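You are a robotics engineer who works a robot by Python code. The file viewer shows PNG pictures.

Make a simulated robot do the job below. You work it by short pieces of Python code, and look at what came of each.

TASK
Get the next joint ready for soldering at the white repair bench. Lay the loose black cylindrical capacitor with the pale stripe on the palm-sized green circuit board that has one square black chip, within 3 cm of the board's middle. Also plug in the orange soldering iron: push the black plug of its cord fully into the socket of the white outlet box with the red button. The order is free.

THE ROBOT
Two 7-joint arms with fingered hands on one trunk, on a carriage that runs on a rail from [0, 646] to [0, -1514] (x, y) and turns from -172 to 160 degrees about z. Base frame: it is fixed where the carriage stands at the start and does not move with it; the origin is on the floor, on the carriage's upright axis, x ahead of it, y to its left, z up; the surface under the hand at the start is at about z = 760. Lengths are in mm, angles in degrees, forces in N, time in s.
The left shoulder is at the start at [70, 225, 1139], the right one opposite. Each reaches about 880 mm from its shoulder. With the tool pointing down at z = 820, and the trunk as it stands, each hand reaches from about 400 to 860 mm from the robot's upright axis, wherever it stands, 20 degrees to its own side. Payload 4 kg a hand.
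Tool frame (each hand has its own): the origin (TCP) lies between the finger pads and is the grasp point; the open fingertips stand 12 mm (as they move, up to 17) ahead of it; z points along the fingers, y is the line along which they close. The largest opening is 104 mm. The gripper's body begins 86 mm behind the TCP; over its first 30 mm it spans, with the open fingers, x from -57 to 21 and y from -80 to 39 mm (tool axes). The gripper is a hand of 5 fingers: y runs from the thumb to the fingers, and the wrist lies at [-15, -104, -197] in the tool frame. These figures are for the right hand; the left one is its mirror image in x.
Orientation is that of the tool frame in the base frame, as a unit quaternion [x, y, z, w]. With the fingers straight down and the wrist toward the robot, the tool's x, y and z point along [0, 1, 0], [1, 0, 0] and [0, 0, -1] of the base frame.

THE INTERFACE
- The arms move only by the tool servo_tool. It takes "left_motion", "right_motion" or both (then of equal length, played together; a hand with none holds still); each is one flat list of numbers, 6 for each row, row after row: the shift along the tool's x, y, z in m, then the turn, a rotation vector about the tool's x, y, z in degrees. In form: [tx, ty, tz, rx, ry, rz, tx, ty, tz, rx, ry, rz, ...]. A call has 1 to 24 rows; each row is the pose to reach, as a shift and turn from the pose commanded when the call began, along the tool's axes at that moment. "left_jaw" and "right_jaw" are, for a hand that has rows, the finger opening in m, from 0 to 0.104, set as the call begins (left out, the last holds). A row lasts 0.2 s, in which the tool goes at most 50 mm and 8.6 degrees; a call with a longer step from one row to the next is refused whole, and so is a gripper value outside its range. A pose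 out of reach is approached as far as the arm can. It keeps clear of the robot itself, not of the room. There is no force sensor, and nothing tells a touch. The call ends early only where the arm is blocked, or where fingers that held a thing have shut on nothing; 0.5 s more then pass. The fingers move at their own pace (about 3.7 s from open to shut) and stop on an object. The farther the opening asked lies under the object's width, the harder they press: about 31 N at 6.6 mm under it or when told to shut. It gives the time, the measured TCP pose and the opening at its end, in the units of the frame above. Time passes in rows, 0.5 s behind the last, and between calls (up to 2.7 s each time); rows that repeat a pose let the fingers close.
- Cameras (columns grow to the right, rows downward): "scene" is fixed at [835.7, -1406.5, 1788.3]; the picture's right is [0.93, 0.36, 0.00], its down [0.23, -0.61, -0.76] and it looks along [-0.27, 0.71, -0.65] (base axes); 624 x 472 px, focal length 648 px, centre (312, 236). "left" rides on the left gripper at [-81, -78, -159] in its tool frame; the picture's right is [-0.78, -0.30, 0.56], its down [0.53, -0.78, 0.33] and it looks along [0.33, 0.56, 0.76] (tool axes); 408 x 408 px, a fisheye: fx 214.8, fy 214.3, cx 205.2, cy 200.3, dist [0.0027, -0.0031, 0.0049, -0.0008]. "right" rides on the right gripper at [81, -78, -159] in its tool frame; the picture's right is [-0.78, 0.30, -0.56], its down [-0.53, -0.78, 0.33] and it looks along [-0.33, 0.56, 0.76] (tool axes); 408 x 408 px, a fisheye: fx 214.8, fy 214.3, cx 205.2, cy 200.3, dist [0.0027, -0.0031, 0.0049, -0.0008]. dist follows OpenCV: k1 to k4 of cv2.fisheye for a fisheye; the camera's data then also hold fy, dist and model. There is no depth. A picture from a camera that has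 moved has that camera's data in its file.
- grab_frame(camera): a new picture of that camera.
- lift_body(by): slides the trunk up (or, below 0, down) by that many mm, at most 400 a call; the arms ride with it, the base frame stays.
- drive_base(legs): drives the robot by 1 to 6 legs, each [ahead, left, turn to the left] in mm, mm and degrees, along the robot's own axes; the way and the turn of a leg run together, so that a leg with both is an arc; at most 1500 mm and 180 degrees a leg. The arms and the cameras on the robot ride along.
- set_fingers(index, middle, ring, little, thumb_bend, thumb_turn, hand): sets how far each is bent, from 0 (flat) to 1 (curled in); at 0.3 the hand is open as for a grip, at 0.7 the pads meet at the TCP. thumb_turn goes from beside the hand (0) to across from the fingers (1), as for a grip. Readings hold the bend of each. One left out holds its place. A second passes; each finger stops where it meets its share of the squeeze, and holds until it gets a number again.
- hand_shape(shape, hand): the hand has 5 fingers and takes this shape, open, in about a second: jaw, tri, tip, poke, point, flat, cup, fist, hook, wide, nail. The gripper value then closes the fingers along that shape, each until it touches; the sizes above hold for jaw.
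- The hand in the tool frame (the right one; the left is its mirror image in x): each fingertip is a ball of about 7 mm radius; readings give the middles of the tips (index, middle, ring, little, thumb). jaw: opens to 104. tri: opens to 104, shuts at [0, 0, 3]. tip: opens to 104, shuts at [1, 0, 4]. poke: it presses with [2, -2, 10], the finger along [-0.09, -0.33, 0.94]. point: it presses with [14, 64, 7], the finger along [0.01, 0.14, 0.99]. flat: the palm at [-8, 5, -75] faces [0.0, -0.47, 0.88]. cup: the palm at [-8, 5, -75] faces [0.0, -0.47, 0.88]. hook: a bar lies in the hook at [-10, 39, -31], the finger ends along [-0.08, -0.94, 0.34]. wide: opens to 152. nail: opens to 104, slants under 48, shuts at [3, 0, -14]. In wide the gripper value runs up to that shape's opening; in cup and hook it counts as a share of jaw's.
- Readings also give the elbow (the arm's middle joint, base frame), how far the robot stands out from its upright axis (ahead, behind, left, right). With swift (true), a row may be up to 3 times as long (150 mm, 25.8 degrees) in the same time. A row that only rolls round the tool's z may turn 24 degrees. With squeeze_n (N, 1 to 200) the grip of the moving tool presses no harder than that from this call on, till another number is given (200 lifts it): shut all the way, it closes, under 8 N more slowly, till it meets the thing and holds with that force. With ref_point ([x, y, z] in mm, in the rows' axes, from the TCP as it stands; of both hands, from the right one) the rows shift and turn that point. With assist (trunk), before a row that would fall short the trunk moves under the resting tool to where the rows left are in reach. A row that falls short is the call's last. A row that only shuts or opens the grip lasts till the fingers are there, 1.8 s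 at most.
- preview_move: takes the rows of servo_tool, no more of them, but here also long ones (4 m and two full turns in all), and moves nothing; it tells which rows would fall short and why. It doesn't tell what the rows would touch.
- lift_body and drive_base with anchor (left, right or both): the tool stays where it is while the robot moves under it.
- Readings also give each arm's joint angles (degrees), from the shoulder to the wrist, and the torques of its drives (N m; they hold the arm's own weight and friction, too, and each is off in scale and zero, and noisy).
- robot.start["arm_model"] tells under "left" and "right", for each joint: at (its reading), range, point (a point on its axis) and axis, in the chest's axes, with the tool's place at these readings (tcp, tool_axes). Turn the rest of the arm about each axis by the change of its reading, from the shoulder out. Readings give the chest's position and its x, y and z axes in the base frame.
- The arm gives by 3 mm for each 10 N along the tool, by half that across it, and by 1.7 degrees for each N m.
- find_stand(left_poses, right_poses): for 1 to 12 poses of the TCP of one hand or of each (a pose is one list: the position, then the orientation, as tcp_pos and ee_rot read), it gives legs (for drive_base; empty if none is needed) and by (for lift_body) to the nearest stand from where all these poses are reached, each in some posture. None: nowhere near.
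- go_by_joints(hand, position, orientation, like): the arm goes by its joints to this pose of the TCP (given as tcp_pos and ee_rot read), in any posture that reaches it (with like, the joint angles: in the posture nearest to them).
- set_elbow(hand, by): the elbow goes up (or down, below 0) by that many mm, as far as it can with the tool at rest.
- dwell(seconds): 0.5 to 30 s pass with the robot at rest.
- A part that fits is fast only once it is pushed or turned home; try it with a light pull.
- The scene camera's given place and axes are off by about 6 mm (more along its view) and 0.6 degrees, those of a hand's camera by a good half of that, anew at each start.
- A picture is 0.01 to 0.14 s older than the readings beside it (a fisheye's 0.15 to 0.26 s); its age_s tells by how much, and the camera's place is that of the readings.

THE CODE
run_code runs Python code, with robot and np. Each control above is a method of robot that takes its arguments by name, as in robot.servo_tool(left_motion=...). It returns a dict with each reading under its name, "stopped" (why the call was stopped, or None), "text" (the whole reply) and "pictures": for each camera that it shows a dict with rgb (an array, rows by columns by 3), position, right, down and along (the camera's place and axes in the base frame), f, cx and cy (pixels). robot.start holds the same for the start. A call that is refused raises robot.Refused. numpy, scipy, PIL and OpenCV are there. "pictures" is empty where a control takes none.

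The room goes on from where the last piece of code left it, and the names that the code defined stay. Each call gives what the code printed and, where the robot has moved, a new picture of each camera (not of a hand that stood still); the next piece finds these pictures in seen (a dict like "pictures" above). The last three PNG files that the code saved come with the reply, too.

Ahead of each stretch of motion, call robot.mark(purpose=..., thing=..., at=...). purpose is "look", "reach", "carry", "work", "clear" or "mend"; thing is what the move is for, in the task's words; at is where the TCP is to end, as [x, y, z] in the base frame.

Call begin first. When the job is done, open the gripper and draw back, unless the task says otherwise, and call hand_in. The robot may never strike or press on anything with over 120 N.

Request:
begin()

```text
The code runs in /workdir/runs/start0.
clock: 0.0
left_tcp_pos: [554.2, -88.3, 1154.9]
left_ee_rot: [0.707, 0.707, 0.0, 0.0]
left_gripper_width: 104.0
left_shape: jaw
left_bend: [0.3, 0.3, 0.3, 0.3, 0.3, 0.97]
left_fingertips: [[-5.3, 58.0, 3.4], [11.4, 59.2, 4.0], [28.3, 60.4, -0.5], [43.0, 57.0, -19.2], [0.0, -59.4, 1.8]]
left_joint angles: [92.7, -4.2, -53.9, 81.0, 45.2, -115.2, 63.1]
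left_joint torques: [9.82, 1.33, 5.96, -0.74, -1.01, 0.27, 0.16]
left_elbow: [409.3, 182.6, 1164.1]
right_tcp_pos: [384.9, -436.5, 1154.2]
right_ee_rot: [0.707, 0.707, 0.0, 0.0]
right_gripper_width: 104.0
right_shape: jaw
right_bend: [0.3, 0.3, 0.3, 0.3, 0.3, 0.97]
right_fingertips: [[6.1, 58.1, 3.4], [-10.7, 59.1, 4.3], [-28.8, 59.8, 0.0], [-42.3, 57.3, -19.5], [0.8, -59.1, 1.2]]
right_joint angles: [40.3, 120.6, -17.3, 117.9, 113.0, -65.4, 17.2]
right_joint torques: [3.33, 7.68, 7.98, -3.71, -0.23, 0.87, 0.01]
right_elbow: [-21.8, -521.1, 1278.9]
trunk travel left (down, up): [-634.0, 306.0]
robot x, y, heading: [5.3, -3.3, -0.2]
stands out: [630.0, 228.0, 866.0, 1734.0]
chest position: [-0.9, -0.2, 1138.1]
chest axes: [[1.0, 0.0, 0.0], [0.0, 1.0, 0.0], [0.0, 0.0, 1.0]]
at 0 s; pictures: scene, right, left
```

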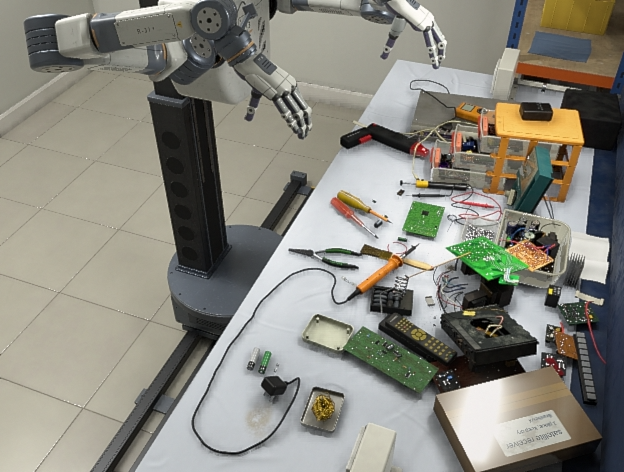

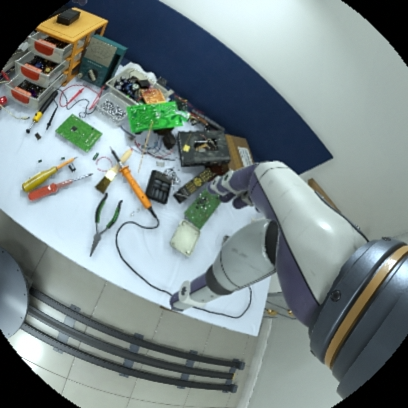

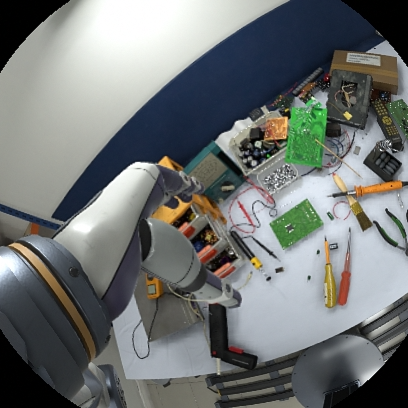

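```python
from PIL import Image, ImageDraw
import cv2, os
print(robot.start.keys())
P=robot.start['pictures']
for k,v in P.items():
    print(k,{a:b for a,b in v.items() if a!='rgb'})
print(robot.start['arm_model'])
def crop(pic,box,s,name):
    im=Image.fromarray(pic['rgb'] if isinstance(pic,dict) else pic).crop(box)
    im=im.resize((int(im.width*s),int(im.height*s)),Image.BICUBIC); im.save(name)
crop(P['scene'],(300,130,520,300),5,'a.png')
crop(P['scene'],(170,300,430,472),5,'b.png')
crop(P['scene'],(380,0,624,170),5,'c.png')
print(os.listdir('.'))
```

```text
dict_keys(['stopped', 'text', 'clock', 'left_tcp_pos', 'left_ee_rot', 'left_gripper_width', 'left_shape', 'left_bend', 'left_fingertips', 'left_joint angles', 'left_joint torques', 'left_elbow', 'right_tcp_pos', 'right_ee_rot', 'right_gripper_width', 'right_shape', 'right_bend', 'right_fingertips', 'right_joint angles', 'right_joint torques', 'right_elbow', 'trunk travel left (down, up)', 'robot x, y, heading', 'stands out', 'chest position', 'chest axes', 'pictures', 'arm_model'])
scene {'position': array([  835.7, -1406.5,  1788.3]), 'right': array([0.9346, 0.3557, 0.    ]), 'down': array([ 0.2308, -0.6064, -0.7609]), 'along': array([-0.2707,  0.7112, -0.6488]), 'f': 648.4, 'cx': 312.0, 'cy': 236.0, 'age_s': 0.07}
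right {'position': array([ 308. , -354.1, 1311.8]), 'right': array([ 0.296 , -0.7767,  0.556 ]), 'down': array([-0.7772, -0.5341, -0.3324]), 'along': array([ 0.5552, -0.3337, -0.7619]), 'f': 214.8, 'cx': 205.2, 'cy': 200.3, 'fy': 214.3, 'dist': array([ 0.0027, -0.0031,  0.0049, -0.0008]), 'model': 'fisheye', 'age_s': 0.253}
left {'position': array([ 476.9, -170.2, 1315.2]), 'right': array([-0.2957, -0.7762, -0.5568]), 'down': array([-0.776 ,  0.5351, -0.3339]), 'along': array([ 0.5571,  0.3334, -0.7606]), 'f': 214.8, 'cx': 205.2, 'cy': 200.3, 'fy': 214.3, 'dist': array([ 0.0027, -0.0031,  0.0049, -0.0008]), 'model': 'fisheye', 'age_s': 0.228}
{'left': {'at': [92.65, -4.19, -53.86, 80.96, 45.22, -115.17, 63.09], 'range': [[-66.0, 170.0], [-23.0, 147.0], [-147.0, 147.0], [2.0, 144.0], [-164.0, 164.0], [-115.0, 115.0], [-172.0, 172.0]], 'point': [[70.0, 155.0, 0.0], [70.0, 225.0, 0.0], [171.6, 217.5, 4.7], [407.0, 184.0, 27.4], [434.2, 102.5, 86.5], [449.8, -73.1, 214.1], [482.9, -73.1, 170.2]], 'axis': [[0.0, -1.0, 0.0], [-0.0463, 0.0, 0.9989], [-0.9963, 0.0731, -0.0462], [-0.0056, -0.5881, -0.8088], [-0.0714, 0.8069, -0.5863], [-0.712, -0.4529, -0.5366], [-0.6019, 0.0, 0.7986]], 'slides': [False, False, False, False, False, False, False], 'tcp': [554.2, -88.1, 16.9], 'tool_axes': [[-0.0003, 1.0, -0.0002], [1.0, 0.0003, 0.0001], [0.0001, -0.0002, -1.0]]}, 'right': {'at': [40.27, 120.62, -17.3, 117.92, 112.99, -65.43, 17.21], 'range': [[-66.0, 170.0], [-23.0, 147.0], [-147.0, 147.0], [2.0, 144.0], [-164.0, 164.0], [-115.0, 115.0], [-172.0, 172.0]], 'point': [[70.0, -155.0, 0.0], [70.0, -225.0, 0.0], [36.4, -312.8, 39.6], [-24.1, -520.6, 140.6], [75.1, -509.7, 170.9], [280.5, -451.1, 212.5], [313.6, -451.1, 168.5]], 'axis': [[0.0, -1.0, 0.0], [-0.763, 0.0, -0.6464], [-0.3293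, -0.8605, 0.3887], [-0.3042, 0.4864, 0.8191], [0.944, 0.2691, 0.1908], [0.2363, -0.9552, 0.178], [0.6018, 0.0, -0.7986]], 'slides': [False, False, False, False, False, False, False], 'tcp': [385.0, -436.1, 15.2], 'tool_axes': [[0.0, 1.0, 0.0], [1.0, 0.0, 0.0], [0.0, 0.0, -1.0]]}}
['now.json', '.link', '.new', 'a.png', '.mark', 'c.png', '.shown', 'printed.txt', 'pics', 'b.png']
at 0 s; pictures: a.png, b.png, c.png
```

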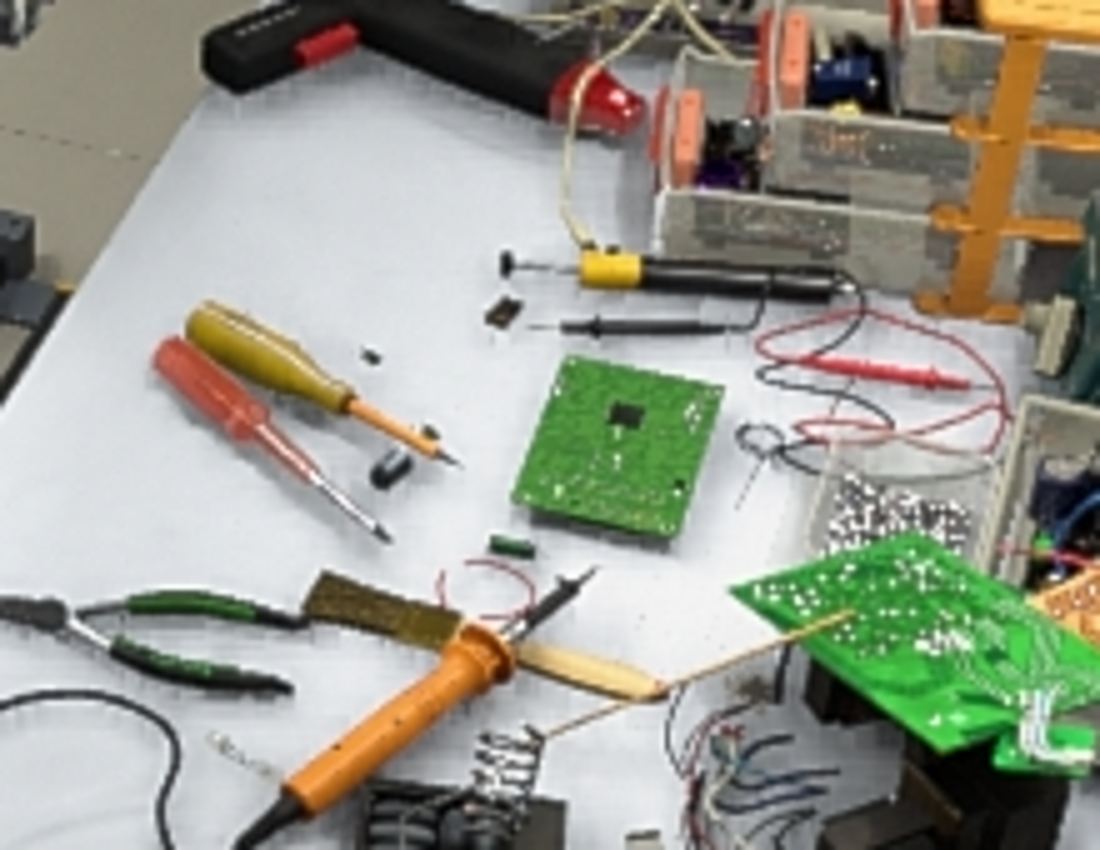

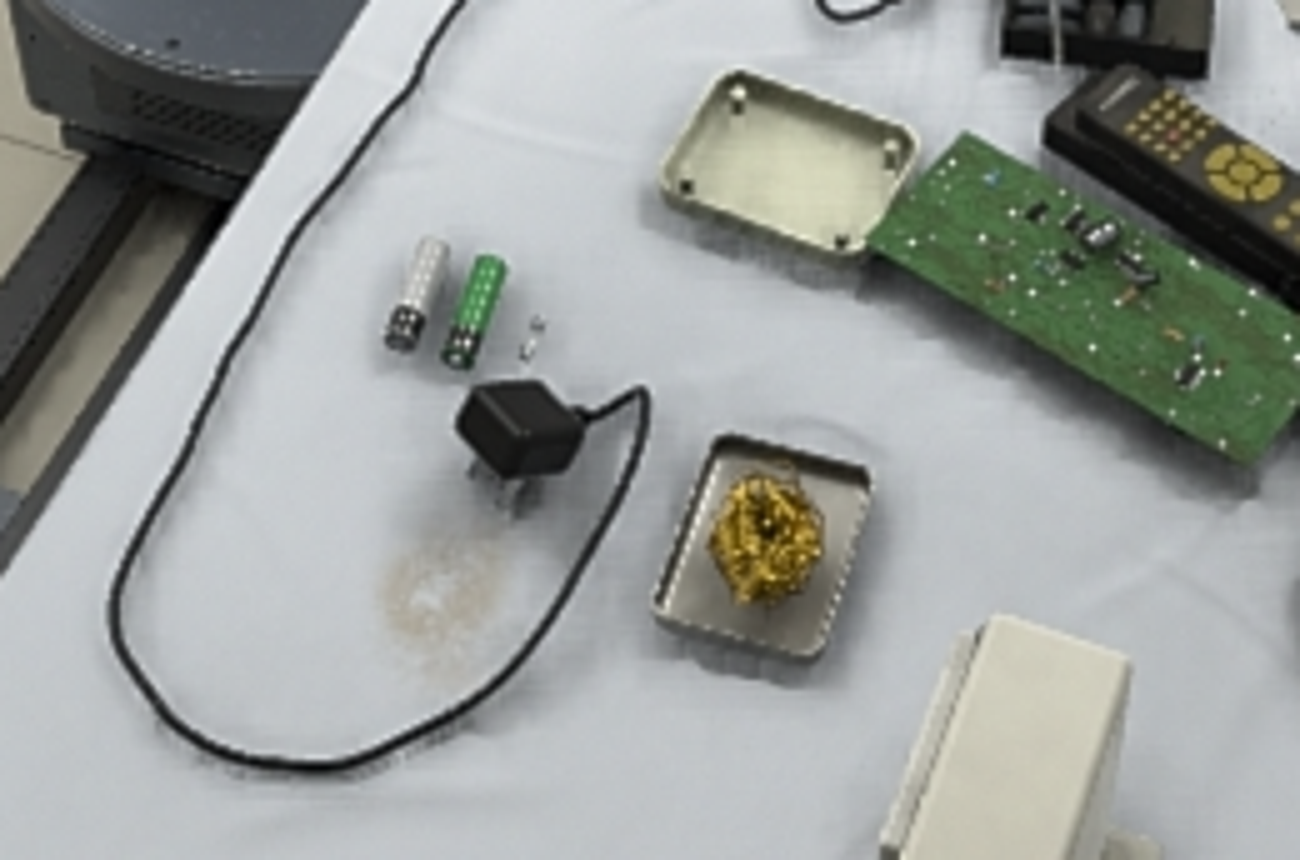

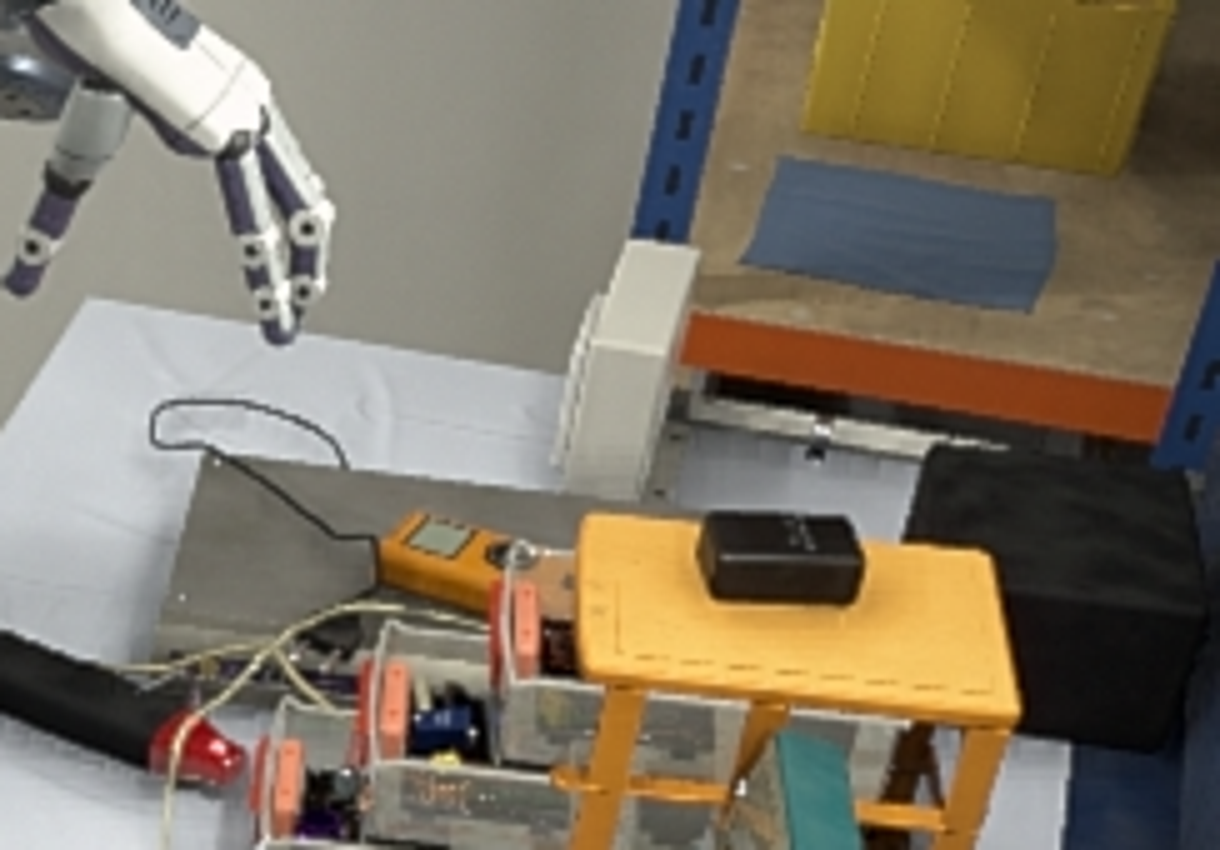

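```python
from scipy.spatial.transform import Rotation as Rot, Slerp
np.set_printoptions(precision=2,suppress=True)
def ray(p,u,v):
    if p.get('model')=='fisheye':
        K=np.array([[p['f'],0,p['cx']],[0,p['fy'],p['cy']],[0,0,1.]])
        xd=(u-p['cx'])/p['f']; yd=(v-p['cy'])/p['fy']; td=np.hypot(xd,yd); t=td; k=p['dist']
        for i in range(10):
            t=td/(1+k[0]*t**2+k[1]*t**4+k[2]*t**6+k[3]*t**8)
        d=np.array([xd/td*np.sin(t),yd/td*np.sin(t),np.cos(t)])
    else:
        d=np.array([(u-p['cx'])/p['f'],(v-p['cy'])/p['f'],1])
    w=d[0]*np.array(p['right'])+d[1]*np.array(p['down'])+d[2]*np.array(p['along'])
    return w/np.linalg.norm(w)
def hit(p,u,v,z=760):
    r=ray(p,u,v); o=np.array(p['position']); return o+r*(z-o[2])/r[2]
def proj(p,X):
    X=np.asarray(X,float); d=X-np.array(p['position'])
    x=d@np.array(p['right']); y=d@np.array(p['down']); z=d@np.array(p['along'])
    if p.get('model')=='fisheye':
        r=np.hypot(x,y)+1e-9; t=np.arctan2(r,z); k=p['dist']
        td=t*(1+k[0]*t**2+k[1]*t**4+k[2]*t**6+k[3]*t**8)
        return np.stack([p['cx']+p['f']*td*x/r,p['cy']+p['fy']*td*y/r],-1)
    return np.stack([p['cx']+p['f']*x/z,p['cy']+p['f']*y/z],-1)
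def tri(obs):
    A=np.zeros((3,3)); b=np.zeros(3)
    for p,u,v in obs:
        r=ray(p,u,v); M=np.eye(3)-np.outer(r,r); A+=M; b+=M@np.array(p['position'])
    X=np.linalg.solve(A,b)
    return X,[proj(p,X)-[u,v] for p,u,v in obs]
def ortho(p,xr,yr,z,s,name=None,grid=50):
    # top view: up=+x, left=+y
    xs=np.arange(xr[1],xr[0],-1/s); ys=np.arange(yr[1],yr[0],-1/s)
    X,Y=np.meshgrid(xs,ys,indexing='ij')
    uv=proj(p,np.stack([X,Y,np.full_like(X,z)],-1)).astype(np.float32)
    im=cv2.remap(p['rgb'],uv[...,0],uv[...,1],cv2.INTER_CUBIC)
    im=Image.fromarray(im); d=ImageDraw.Draw(im,'RGBA')
    if grid:
        for x in np.arange(np.ceil(xr[0]/grid)*grid,xr[1],grid):
            d.line([(0,(xr[1]-x)*s),(im.width,(xr[1]-x)*s)],fill=(255,0,255,70)); d.text((2,(xr[1]-x)*s),str(int(x)),fill=(255,0,0,255))
        for y in np.arange(np.ceil(yr[0]/grid)*grid,yr[1],grid):
            d.line([((yr[1]-y)*s,0),((yr[1]-y)*s,im.height)],fill=(255,0,255,70)); d.text(((yr[1]-y)*s,2),str(int(y)),fill=(255,0,0,255))
    if name: im.save(name)
    return im
S=P['scene']
print('cap',hit(S,378.2,223.6,766),'board',hit(S,423.6,219.5,765),'plug',hit(S,273,384,790),'box',hit(S,375,440,860), hit(S,500,100,760))
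ortho(S,(200,900),(-1050,100),760,1.2,'a.png')
crop(P['left'],(230,160,408,320),6,'b.png')
crop(P['right'],(0,90,180,260),6,'c.png')
```

```text
cap [ 546.06 -182.94  766.  ] board [ 647.58 -125.66  765.  ] plug [ 502.84 -737.24  790.  ] box [ 723.58 -826.47  860.  ] [734.54 572.57 760.  ]
at 0 s; pictures: a.png, b.png, c.png
```

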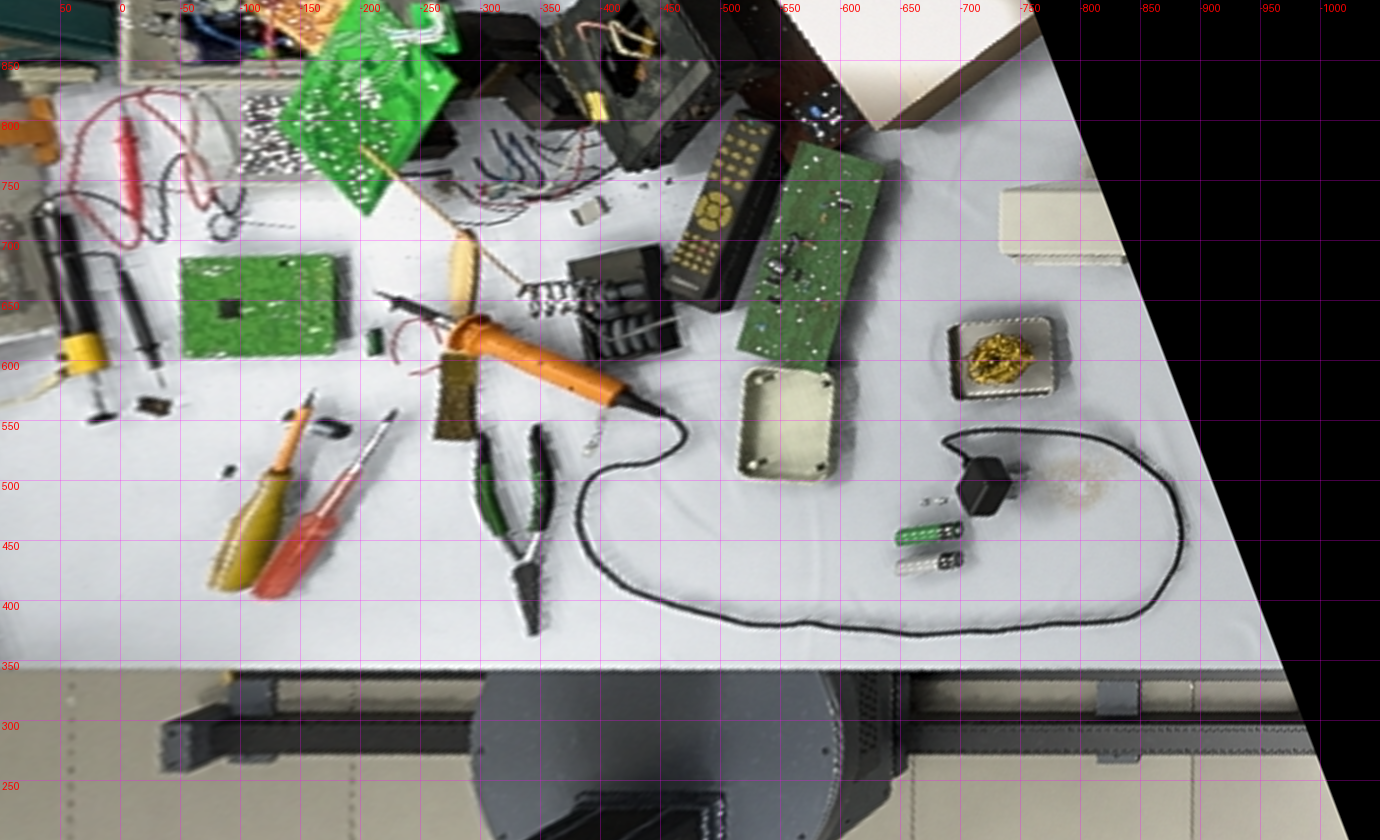

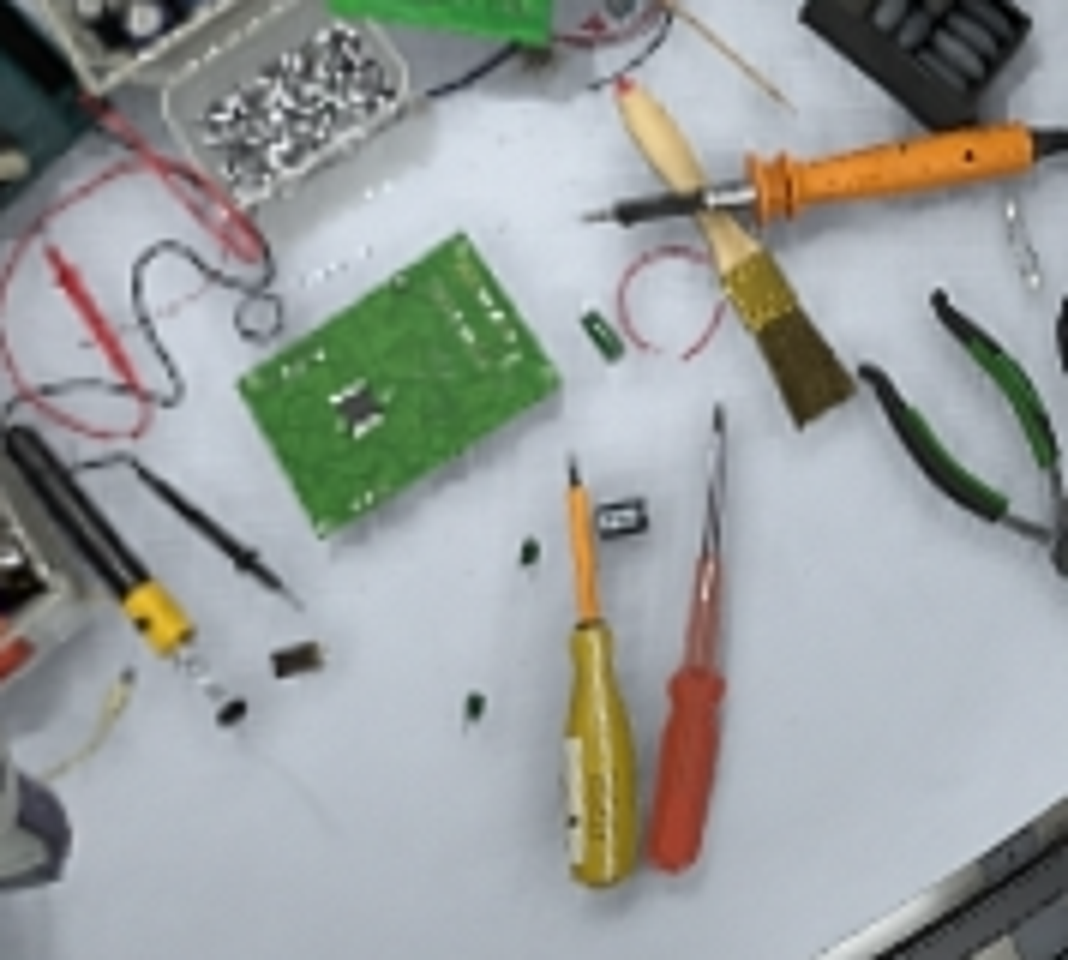

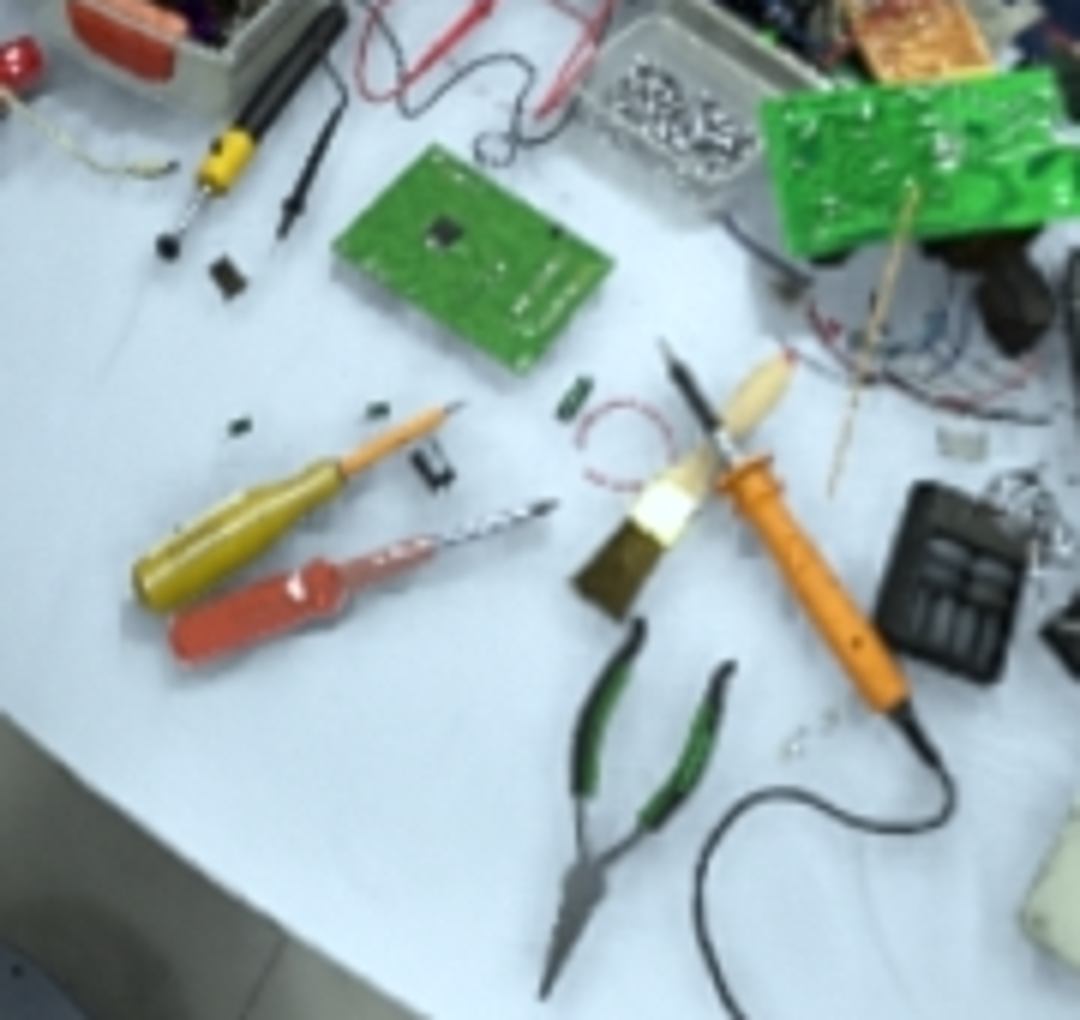

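```python
L=P['left']; Rr=P['right']
def lp(x,y): return (L,230+x/6-.5,160+y/6-.5)
def rp(x,y): return (Rr,0+x/6-.5,90+y/6-.5)
def sp(x,y): return (S,300+x/5-.5,130+y/5-.5)
pts={'cap':[lp(623,518),rp(433,467),sp(391,468)],
'b_nl':[lp(322,538),rp(333,246),sp(568,354)],
'b_fl':[lp(238,383),rp(436,145),sp(725,386)],
'b_fr':[lp(462,232),rp(616,263),sp(677,538)],
'b_nr':[lp(562,381),rp(520,375),sp(511,500)],
'ytip':[lp(573,452),rp(466,403),sp(462,466)],
'rtip':[lp(720,403),rp(558,505),sp(391,541)],
'g1':[lp(475,706),rp(240,427),sp(371,356)],
'g2':[lp(530,551),rp(377,410),sp(430,432)],
'gc':[lp(603,336),rp(574,398),sp(512,547)],
'br':[lp(297,660),rp(228,277),sp(505,313)],
}
for k,o in pts.items():
    X,e=tri(o); X2,e2=tri(o[:2]); print(k,X,np.array(e).ravel(),X2)
fr=[robot.grab_frame(camera='scene') for i in range(8)]
print(fr[0].keys())
avg=np.mean([f['pictures']['scene']['rgb'] for f in fr],0)
g=(255*(avg/255)**0.6).astype(np.uint8)
crop(g,(250,365,310,415),18,'a.png')
crop(L,(60,340,140,408),10,'b.png')
crop(Rr,(170,190,330,350),6,'c.png')
```

```text
cap [ 545.61 -198.56  777.71] [-0.54  1.4   1.35 -1.28 -1.18  0.49] [ 545.38 -199.01  773.38]
b_nl [604.47 -84.49 781.95] [-1.05  0.89  1.25 -0.99 -1.58  0.73] [602.78 -85.54 780.86]
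b_fl [685.29 -82.1  781.63] [-1.    0.88  1.19 -0.85 -1.49  0.82] [683.21 -83.44 781.52]
b_fr [ 689.12 -201.92  779.31] [-0.79  1.08  1.26 -0.56 -1.05  0.34] [ 686.54 -202.77  781.54]
b_nr [ 607.5  -204.01  780.11] [-0.77  1.55  1.61 -1.01 -1.2   0.42] [ 606.32 -204.73  779.28]
ytip [ 578.77 -192.99  783.88] [-0.75  1.57  1.61 -1.45 -1.52  0.65] [ 578.25 -193.67  779.85]
rtip [ 562.76 -256.62  782.18] [-0.28  1.27  1.1  -1.32 -1.08  0.51] [ 563.24 -257.42  776.54]
g1 [ 509.13 -110.61  773.7 ] [-0.56  1.55  1.42 -1.46 -1.17  0.64] [ 509.11 -109.94  766.75]
g2 [ 554.55 -158.46  773.03] [-0.69  1.56  1.54 -1.12 -1.1   0.45] [ 554.06 -158.8   770.02]
gc [ 616.07 -230.12  774.01] [-0.58  1.22  1.25 -0.82 -0.96  0.32] [ 615.23 -230.7   773.16]
br [563.5  -50.83 773.93] [-0.98  1.18  1.41 -1.07 -1.4   0.67] [562.46 -51.19 771.28]
dict_keys(['stopped', 'text', 'taken', 'pictures'])
at 0 s; pictures: a.png, b.png, c.png
```

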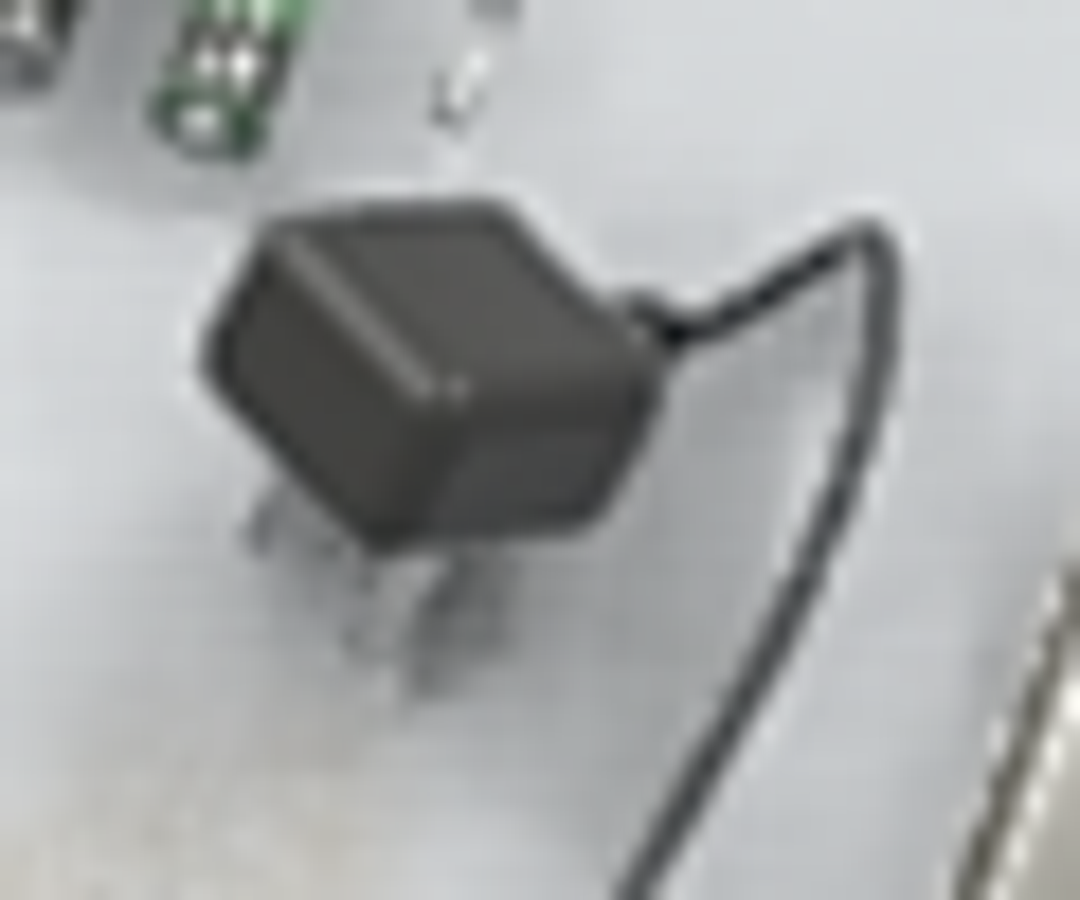

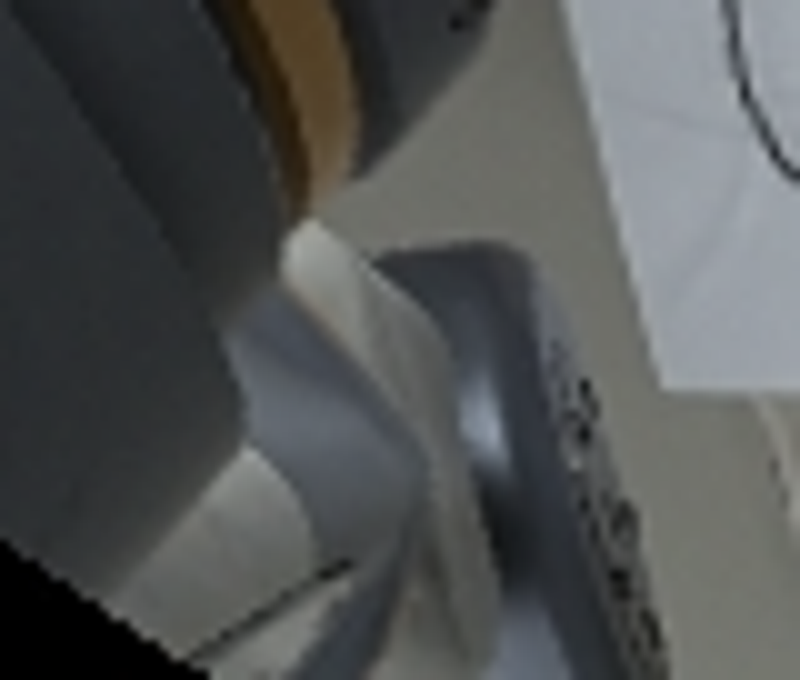

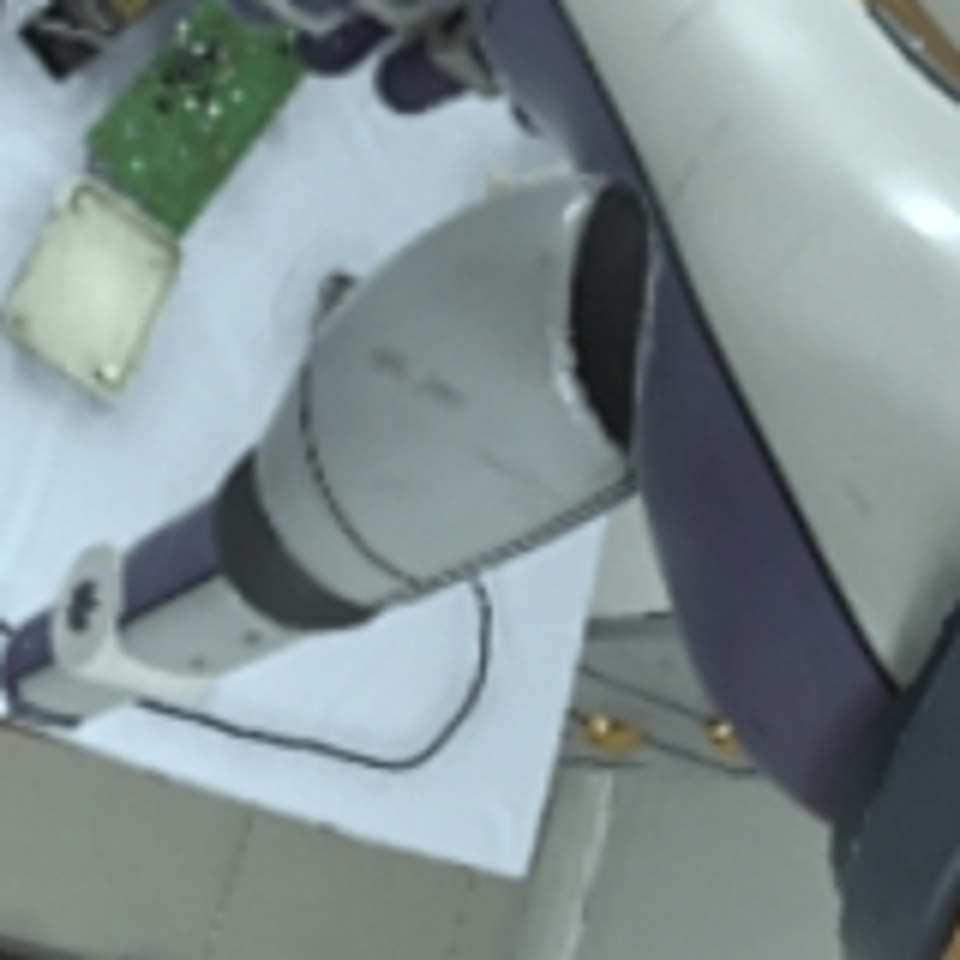

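```python
last=robot.start
def Rq(q): return Rot.from_quat(q).as_matrix()
R0=np.array([[0,1,0],[1,0,0],[0,0,-1.]]).T
def Rz(a): return Rot.from_euler('z',a,degrees=True).as_matrix()
def Ry(a): return Rot.from_euler('y',a,degrees=True).as_matrix()
def Rx(a): return Rot.from_euler('x',a,degrees=True).as_matrix()
cmd={h:[np.array(last[h+'_tcp_pos'],float),R0.copy()] for h in('left','right')}
def rows_for(h,poses):
    p0,Rc=cmd[h]; out=[]
    for p,R in poses:
        out+=list(Rc.T@(np.array(p)-p0)/1000)+list(Rot.from_matrix(Rc.T@R).as_rotvec(degrees=True))
    return [float(x) for x in out]
def line(p0,Ra,p1,Rb,v=30,w=6,n=None,ease=True):
    p0=np.array(p0,float);p1=np.array(p1,float)
    rv=Rot.from_matrix(Ra.T@Rb).as_rotvec(degrees=True)
    if n is None: n=int(max(1,np.ceil(max(np.linalg.norm(p1-p0)/v,np.linalg.norm(rv)/w))))
    out=[]
    for i in range(1,n+1):
        s=i/n
        if ease: s=0.4*s+0.6*(3*s*s-2*s**3)
        out.append((p0+(p1-p0)*s,Ra@Rot.from_rotvec(rv*s,degrees=True).as_matrix()))
    return out
def show(r,h):
    print('t',r['clock'],'stop',r['stopped'],'pos',r[h+'_tcp_pos'],'q',r[h+'_ee_rot'],'w',r[h+'_gripper_width'])
    print(' cmd',cmd[h][0],'roterr',Rot.from_matrix(Rq(r[h+'_ee_rot'])@cmd[h][1].T).as_rotvec(degrees=True))
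    print(' j',r[h+'_joint angles'],'tq',r[h+'_joint torques'],'elb',r[h+'_elbow'],'chest',r['chest position']); print(' tips',r[h+'_fingertips'])
def play(h,poses,jaw=None,**kw):
    global last
    a={h+'_motion':rows_for(h,poses)}
    if jaw is not None: a[h+'_jaw']=jaw/1000
    r=robot.servo_tool(**a,**kw); last=r
    cmd[h]=[np.array(poses[-1][0],float),poses[-1][1]]
    show(r,h); return r
def prev(h,poses):
    r=robot.preview_move(**{h+'_motion':rows_for(h,poses)}); print(r['text']); return r
a=hit(*lp(598,522),773);b=hit(*lp(648,513),773);print(a,b,np.degrees(np.arctan2(*(a-b)[[1,0]])))
a=hit(*rp(420,446),773);b=hit(*rp(445,487),773);print(a,b,np.degrees(np.arctan2(*(a-b)[[1,0]])))
Rc=Rz(-20)@R0
prev('left',[([545,-199,880],Rc),([545,-199,770],Rc),([645,-144,800],Rc)])
prev('left',line(*cmd['left'],[545,-199,880],Rc))
prev('right',[([545,-199,880],Rc),([545,-199,770],Rc),([645,-144,800],Rc)])
def avgpic(cam,n=6):
    fs=[robot.grab_frame(camera=cam)['pictures'][cam] for i in range(n)]
    p=dict(fs[-1]); p['rgb']=np.mean([f['rgb'] for f in fs],0).round().astype(np.uint8); 
    print('noise',np.std(fs[0]['rgb'].astype(float)-fs[-1]['rgb']))
    return p
views={'S0':avgpic('scene'),'L0':avgpic('left'),'R0':avgpic('right')}
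print(views['L0']['position'],L['position'])
```

```text
[ 552.56 -191.86  773.  ] [ 544.63 -211.53  773.  ] 68.05411709990373
[ 547.05 -185.11  773.  ] [ 537.81 -207.04  773.  ] 67.13448604175969
every row is in reach
left fingertips at the last pose, as now bent (base frame): [[698.0, -169.0, 798.0], [704.0, -154.0, 797.0], [711.0, -138.0, 801.0], [713.0, -123.0, 820.0], [590.0, -124.0, 799.0]]
every row is in reach
left fingertips at the last pose, as now bent (base frame): [[598.0, -224.0, 878.0], [604.0, -209.0, 877.0], [611.0, -193.0, 881.0], [613.0, -178.0, 900.0], [490.0, -179.0, 879.0]]
every row is in reach
right fingertips at the last pose, as now bent (base frame): [[702.0, -158.0, 797.0], [697.0, -174.0, 796.0], [691.0, -190.0, 800.0], [684.0, -204.0, 819.0], [590.0, -123.0, 798.0]]
noise 1.0826090022080128
noise 2.946482545479414
noise 1.0623816103039976
[ 476.9 -170.2 1315.2] [ 476.9 -170.2 1315.2]
at 0 s; pictures: scene
```

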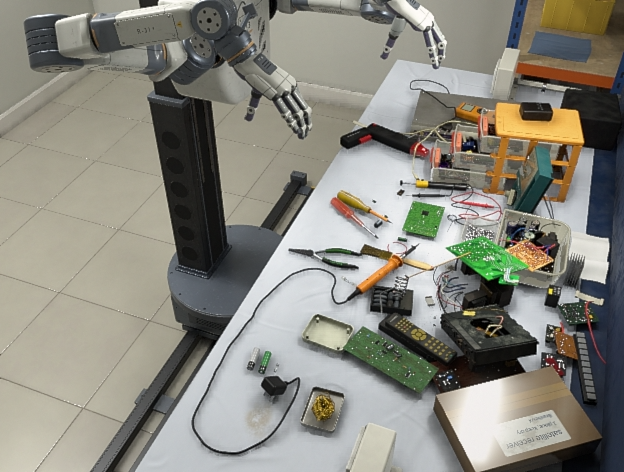

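```python
Rc=Rz(-22)@R0
robot.mark(purpose='reach',thing='black cylindrical capacitor with the pale stripe',at=[545,-199,765])
r=robot.hand_shape(shape='nail',hand='left'); show(r,'left')
r=play('left',line(*cmd['left'],[545,-199,860],Rc,v=30),jaw=26)
views['L1']=avgpic('left'); views['S1']=avgpic('scene'); reads={'L0':robot.start,'R0':robot.start,'L1':r}
crop(views['L1'],(0,0,408,408),3,'a.png')
crop(views['S1'],(300,100,520,270),5,'b.png')
```

```text
t 0.9 stop None pos [554.1, -88.3, 1154.9] q [0.707, 0.707, 0.0, 0.0] w 103.3
 cmd [ 554.2  -88.3 1154.9] roterr [0. 0. 0.]
 j [92.7, -4.2, -53.9, 81.0, 45.2, -115.2, 63.1] tq [10.28, 0.61, 5.91, -0.19, -0.89, 0.33, 0.04] elb [409.3, 182.6, 1164.1] chest [-0.9, -0.2, 1138.1]
 tips [[-1.2, 57.5, 2.4], [8.6, -3.4, -43.3], [24.8, -8.7, -50.1], [36.3, -9.5, -54.9], [0.0, -59.4, 1.8]]
t 3.6 stop None pos [544.9, -200.2, 861.5] q [0.828, 0.56, -0.001, -0.002] w 25.8
 cmd [ 545. -199.  860.] roterr [0.13 0.22 0.14]
 j [78.5, -6.3, -90.3, 77.0, 45.1, -72.2, 67.6] tq [10.53, -0.79, 8.13, 0.18, -1.07, 0.28, 0.04] elb [401.8, 166.8, 1071.2] chest [-1.0, -0.3, 1138.3]
 tips [[-2.9, 19.4, -13.6], [9.5, -3.7, -47.3], [24.9, -6.9, -55.1], [36.3, -7.8, -61.7], [-1.8, -21.5, -14.9]]
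noise 3.8410469292193987
noise 1.081549855118017
at 4 s; pictures: scene, left, a.png, b.png
```

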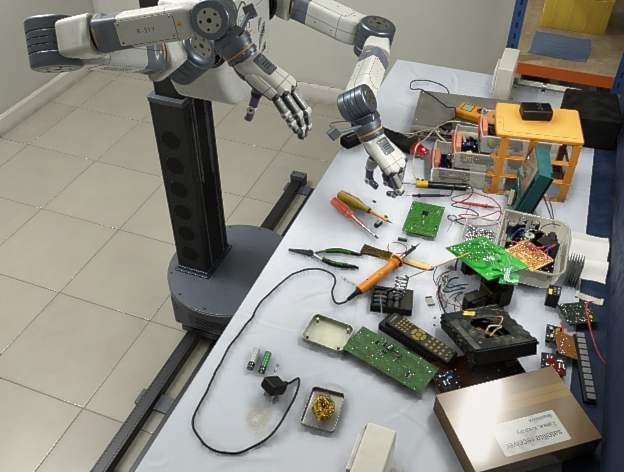

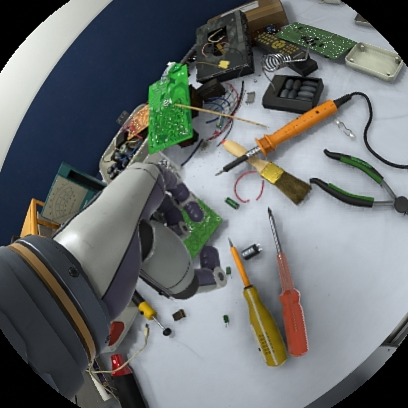

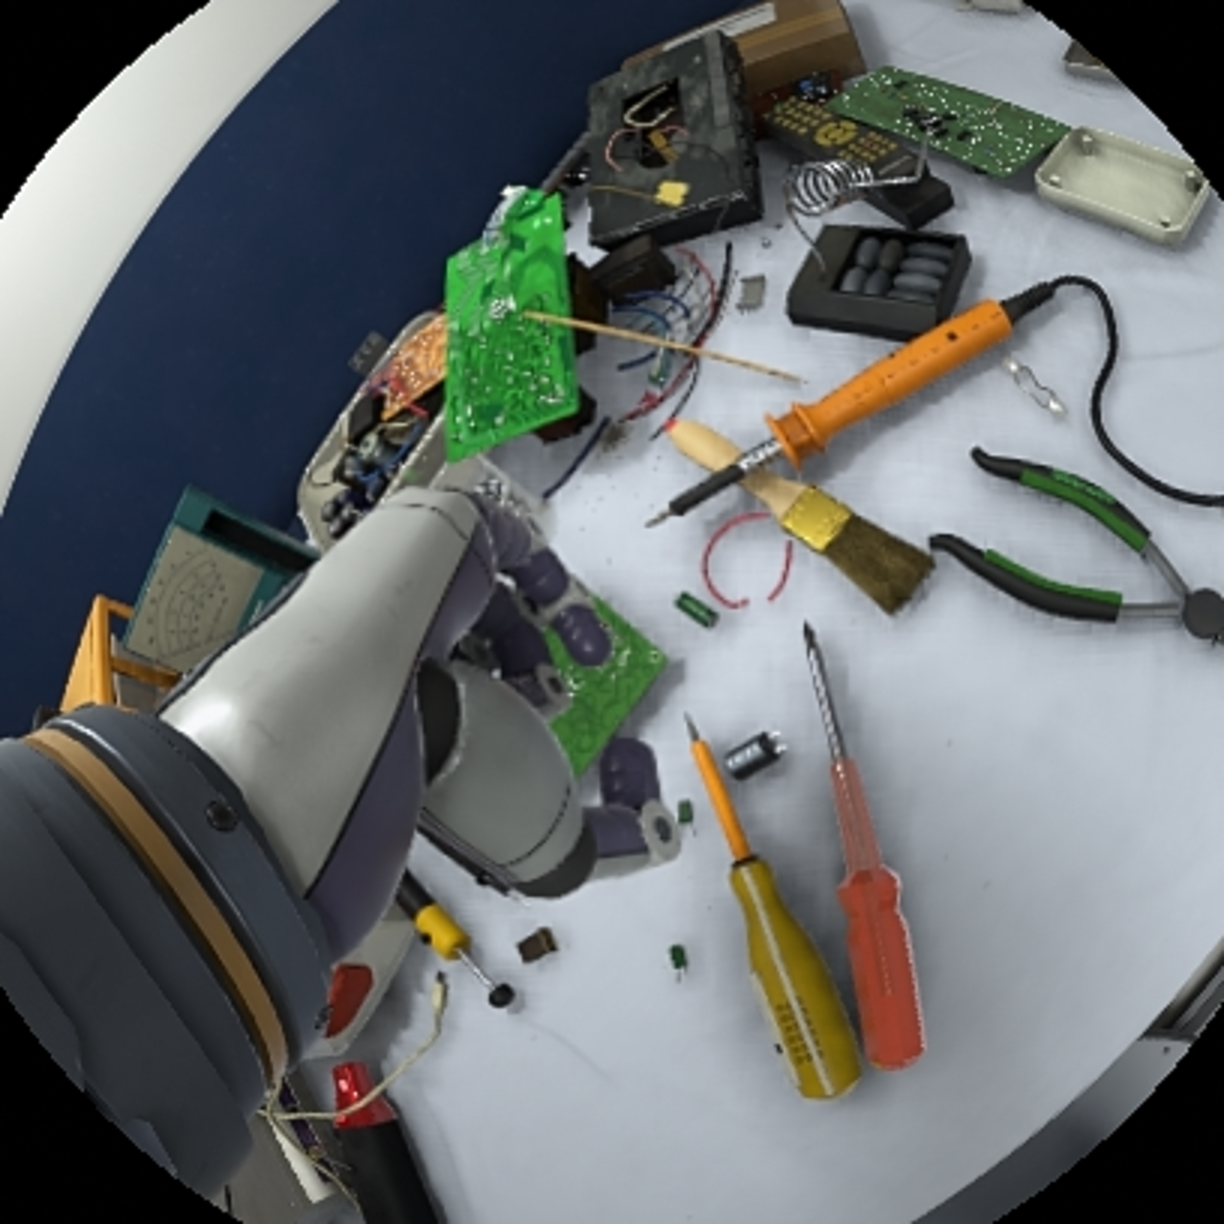

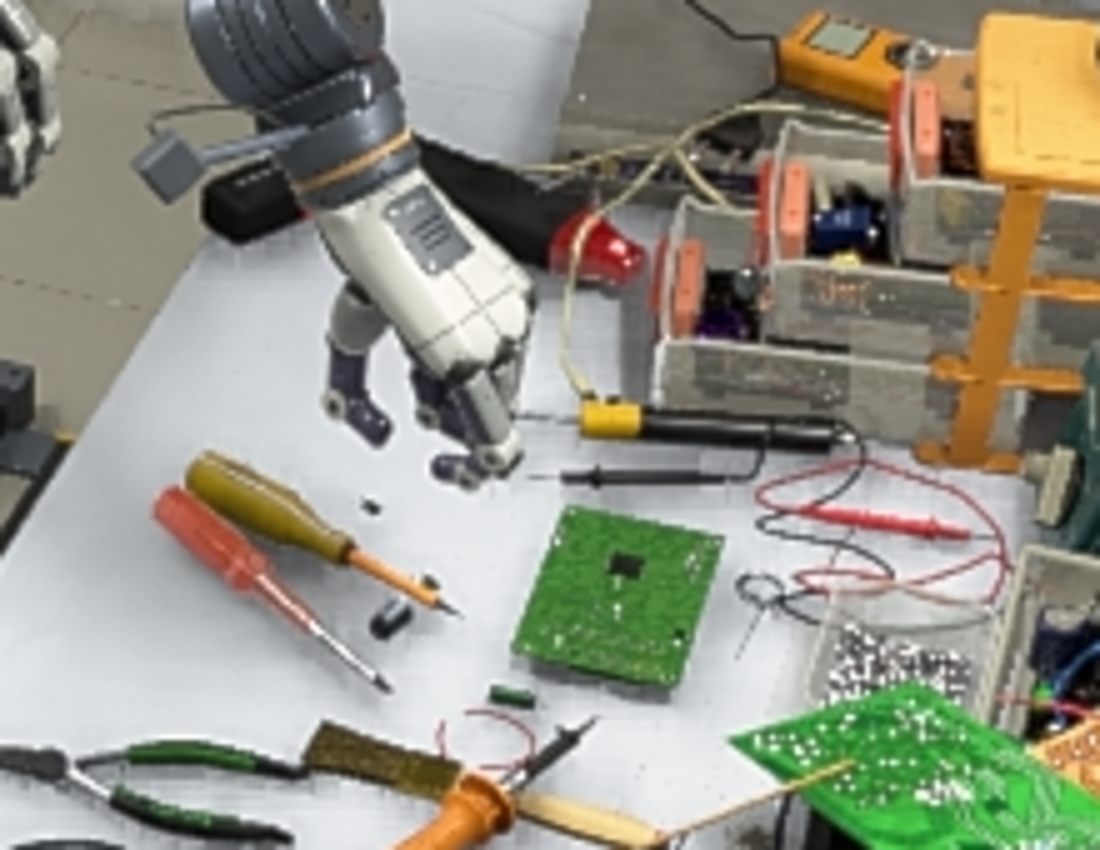

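```python
def tipsw(r,h):
    return np.array(r[h+'_tcp_pos'])+np.array(r[h+'_fingertips'])@Rq(r[h+'_ee_rot']).T
def zoom(p,box,s,name,pts=(),lines=(),gamma=1,circ=()):
    g=(255*(p['rgb']/255.)**gamma).astype(np.uint8)
    im=Image.fromarray(g).crop(box); im=im.resize((int(im.width*s),int(im.height*s)),Image.BICUBIC); d=ImageDraw.Draw(im)
    f=lambda X:(proj(p,X)+.5-box[:2])*s
    for X in pts:
        u,v=f(X); d.line([(u-5,v),(u+5,v)],fill='red'); d.line([(u,v-5),(u,v+5)],fill='red')
    for l in lines:
        d.line([tuple(f(X)) for X in l],fill=(0,255,255))
    for X,rad in circ:
        X=np.array(X,float);n=X-p['position'];n/=np.linalg.norm(n);a=np.cross(n,[0.3,0.5,0.1]);a/=np.linalg.norm(a);b=np.cross(n,a)
        d.line([tuple(f(X+rad*(a*np.cos(t)+b*np.sin(t)))) for t in np.linspace(0,2*np.pi,40)],fill=(255,255,0))
    im.save(name); return im
T=tipsw(reads['L1'],'left')
zoom(views['L1'],(170,170,310,340),7,'a.png',pts=T,circ=[(T[0],7),(T[4],7)])
zoom(views['S1'],(350,165,420,245),14,'b.png',pts=T,circ=[(T[0],7),(T[4],7)])
print(T)
```

```text
[[ 561.88 -210.14  875.01]
 [ 545.19 -190.11  908.82]
 [ 547.98 -174.64  916.64]
 [ 551.42 -163.74  923.26]
 [ 524.33 -193.9   876.49]]
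at 4 s; pictures: a.png, b.png
```

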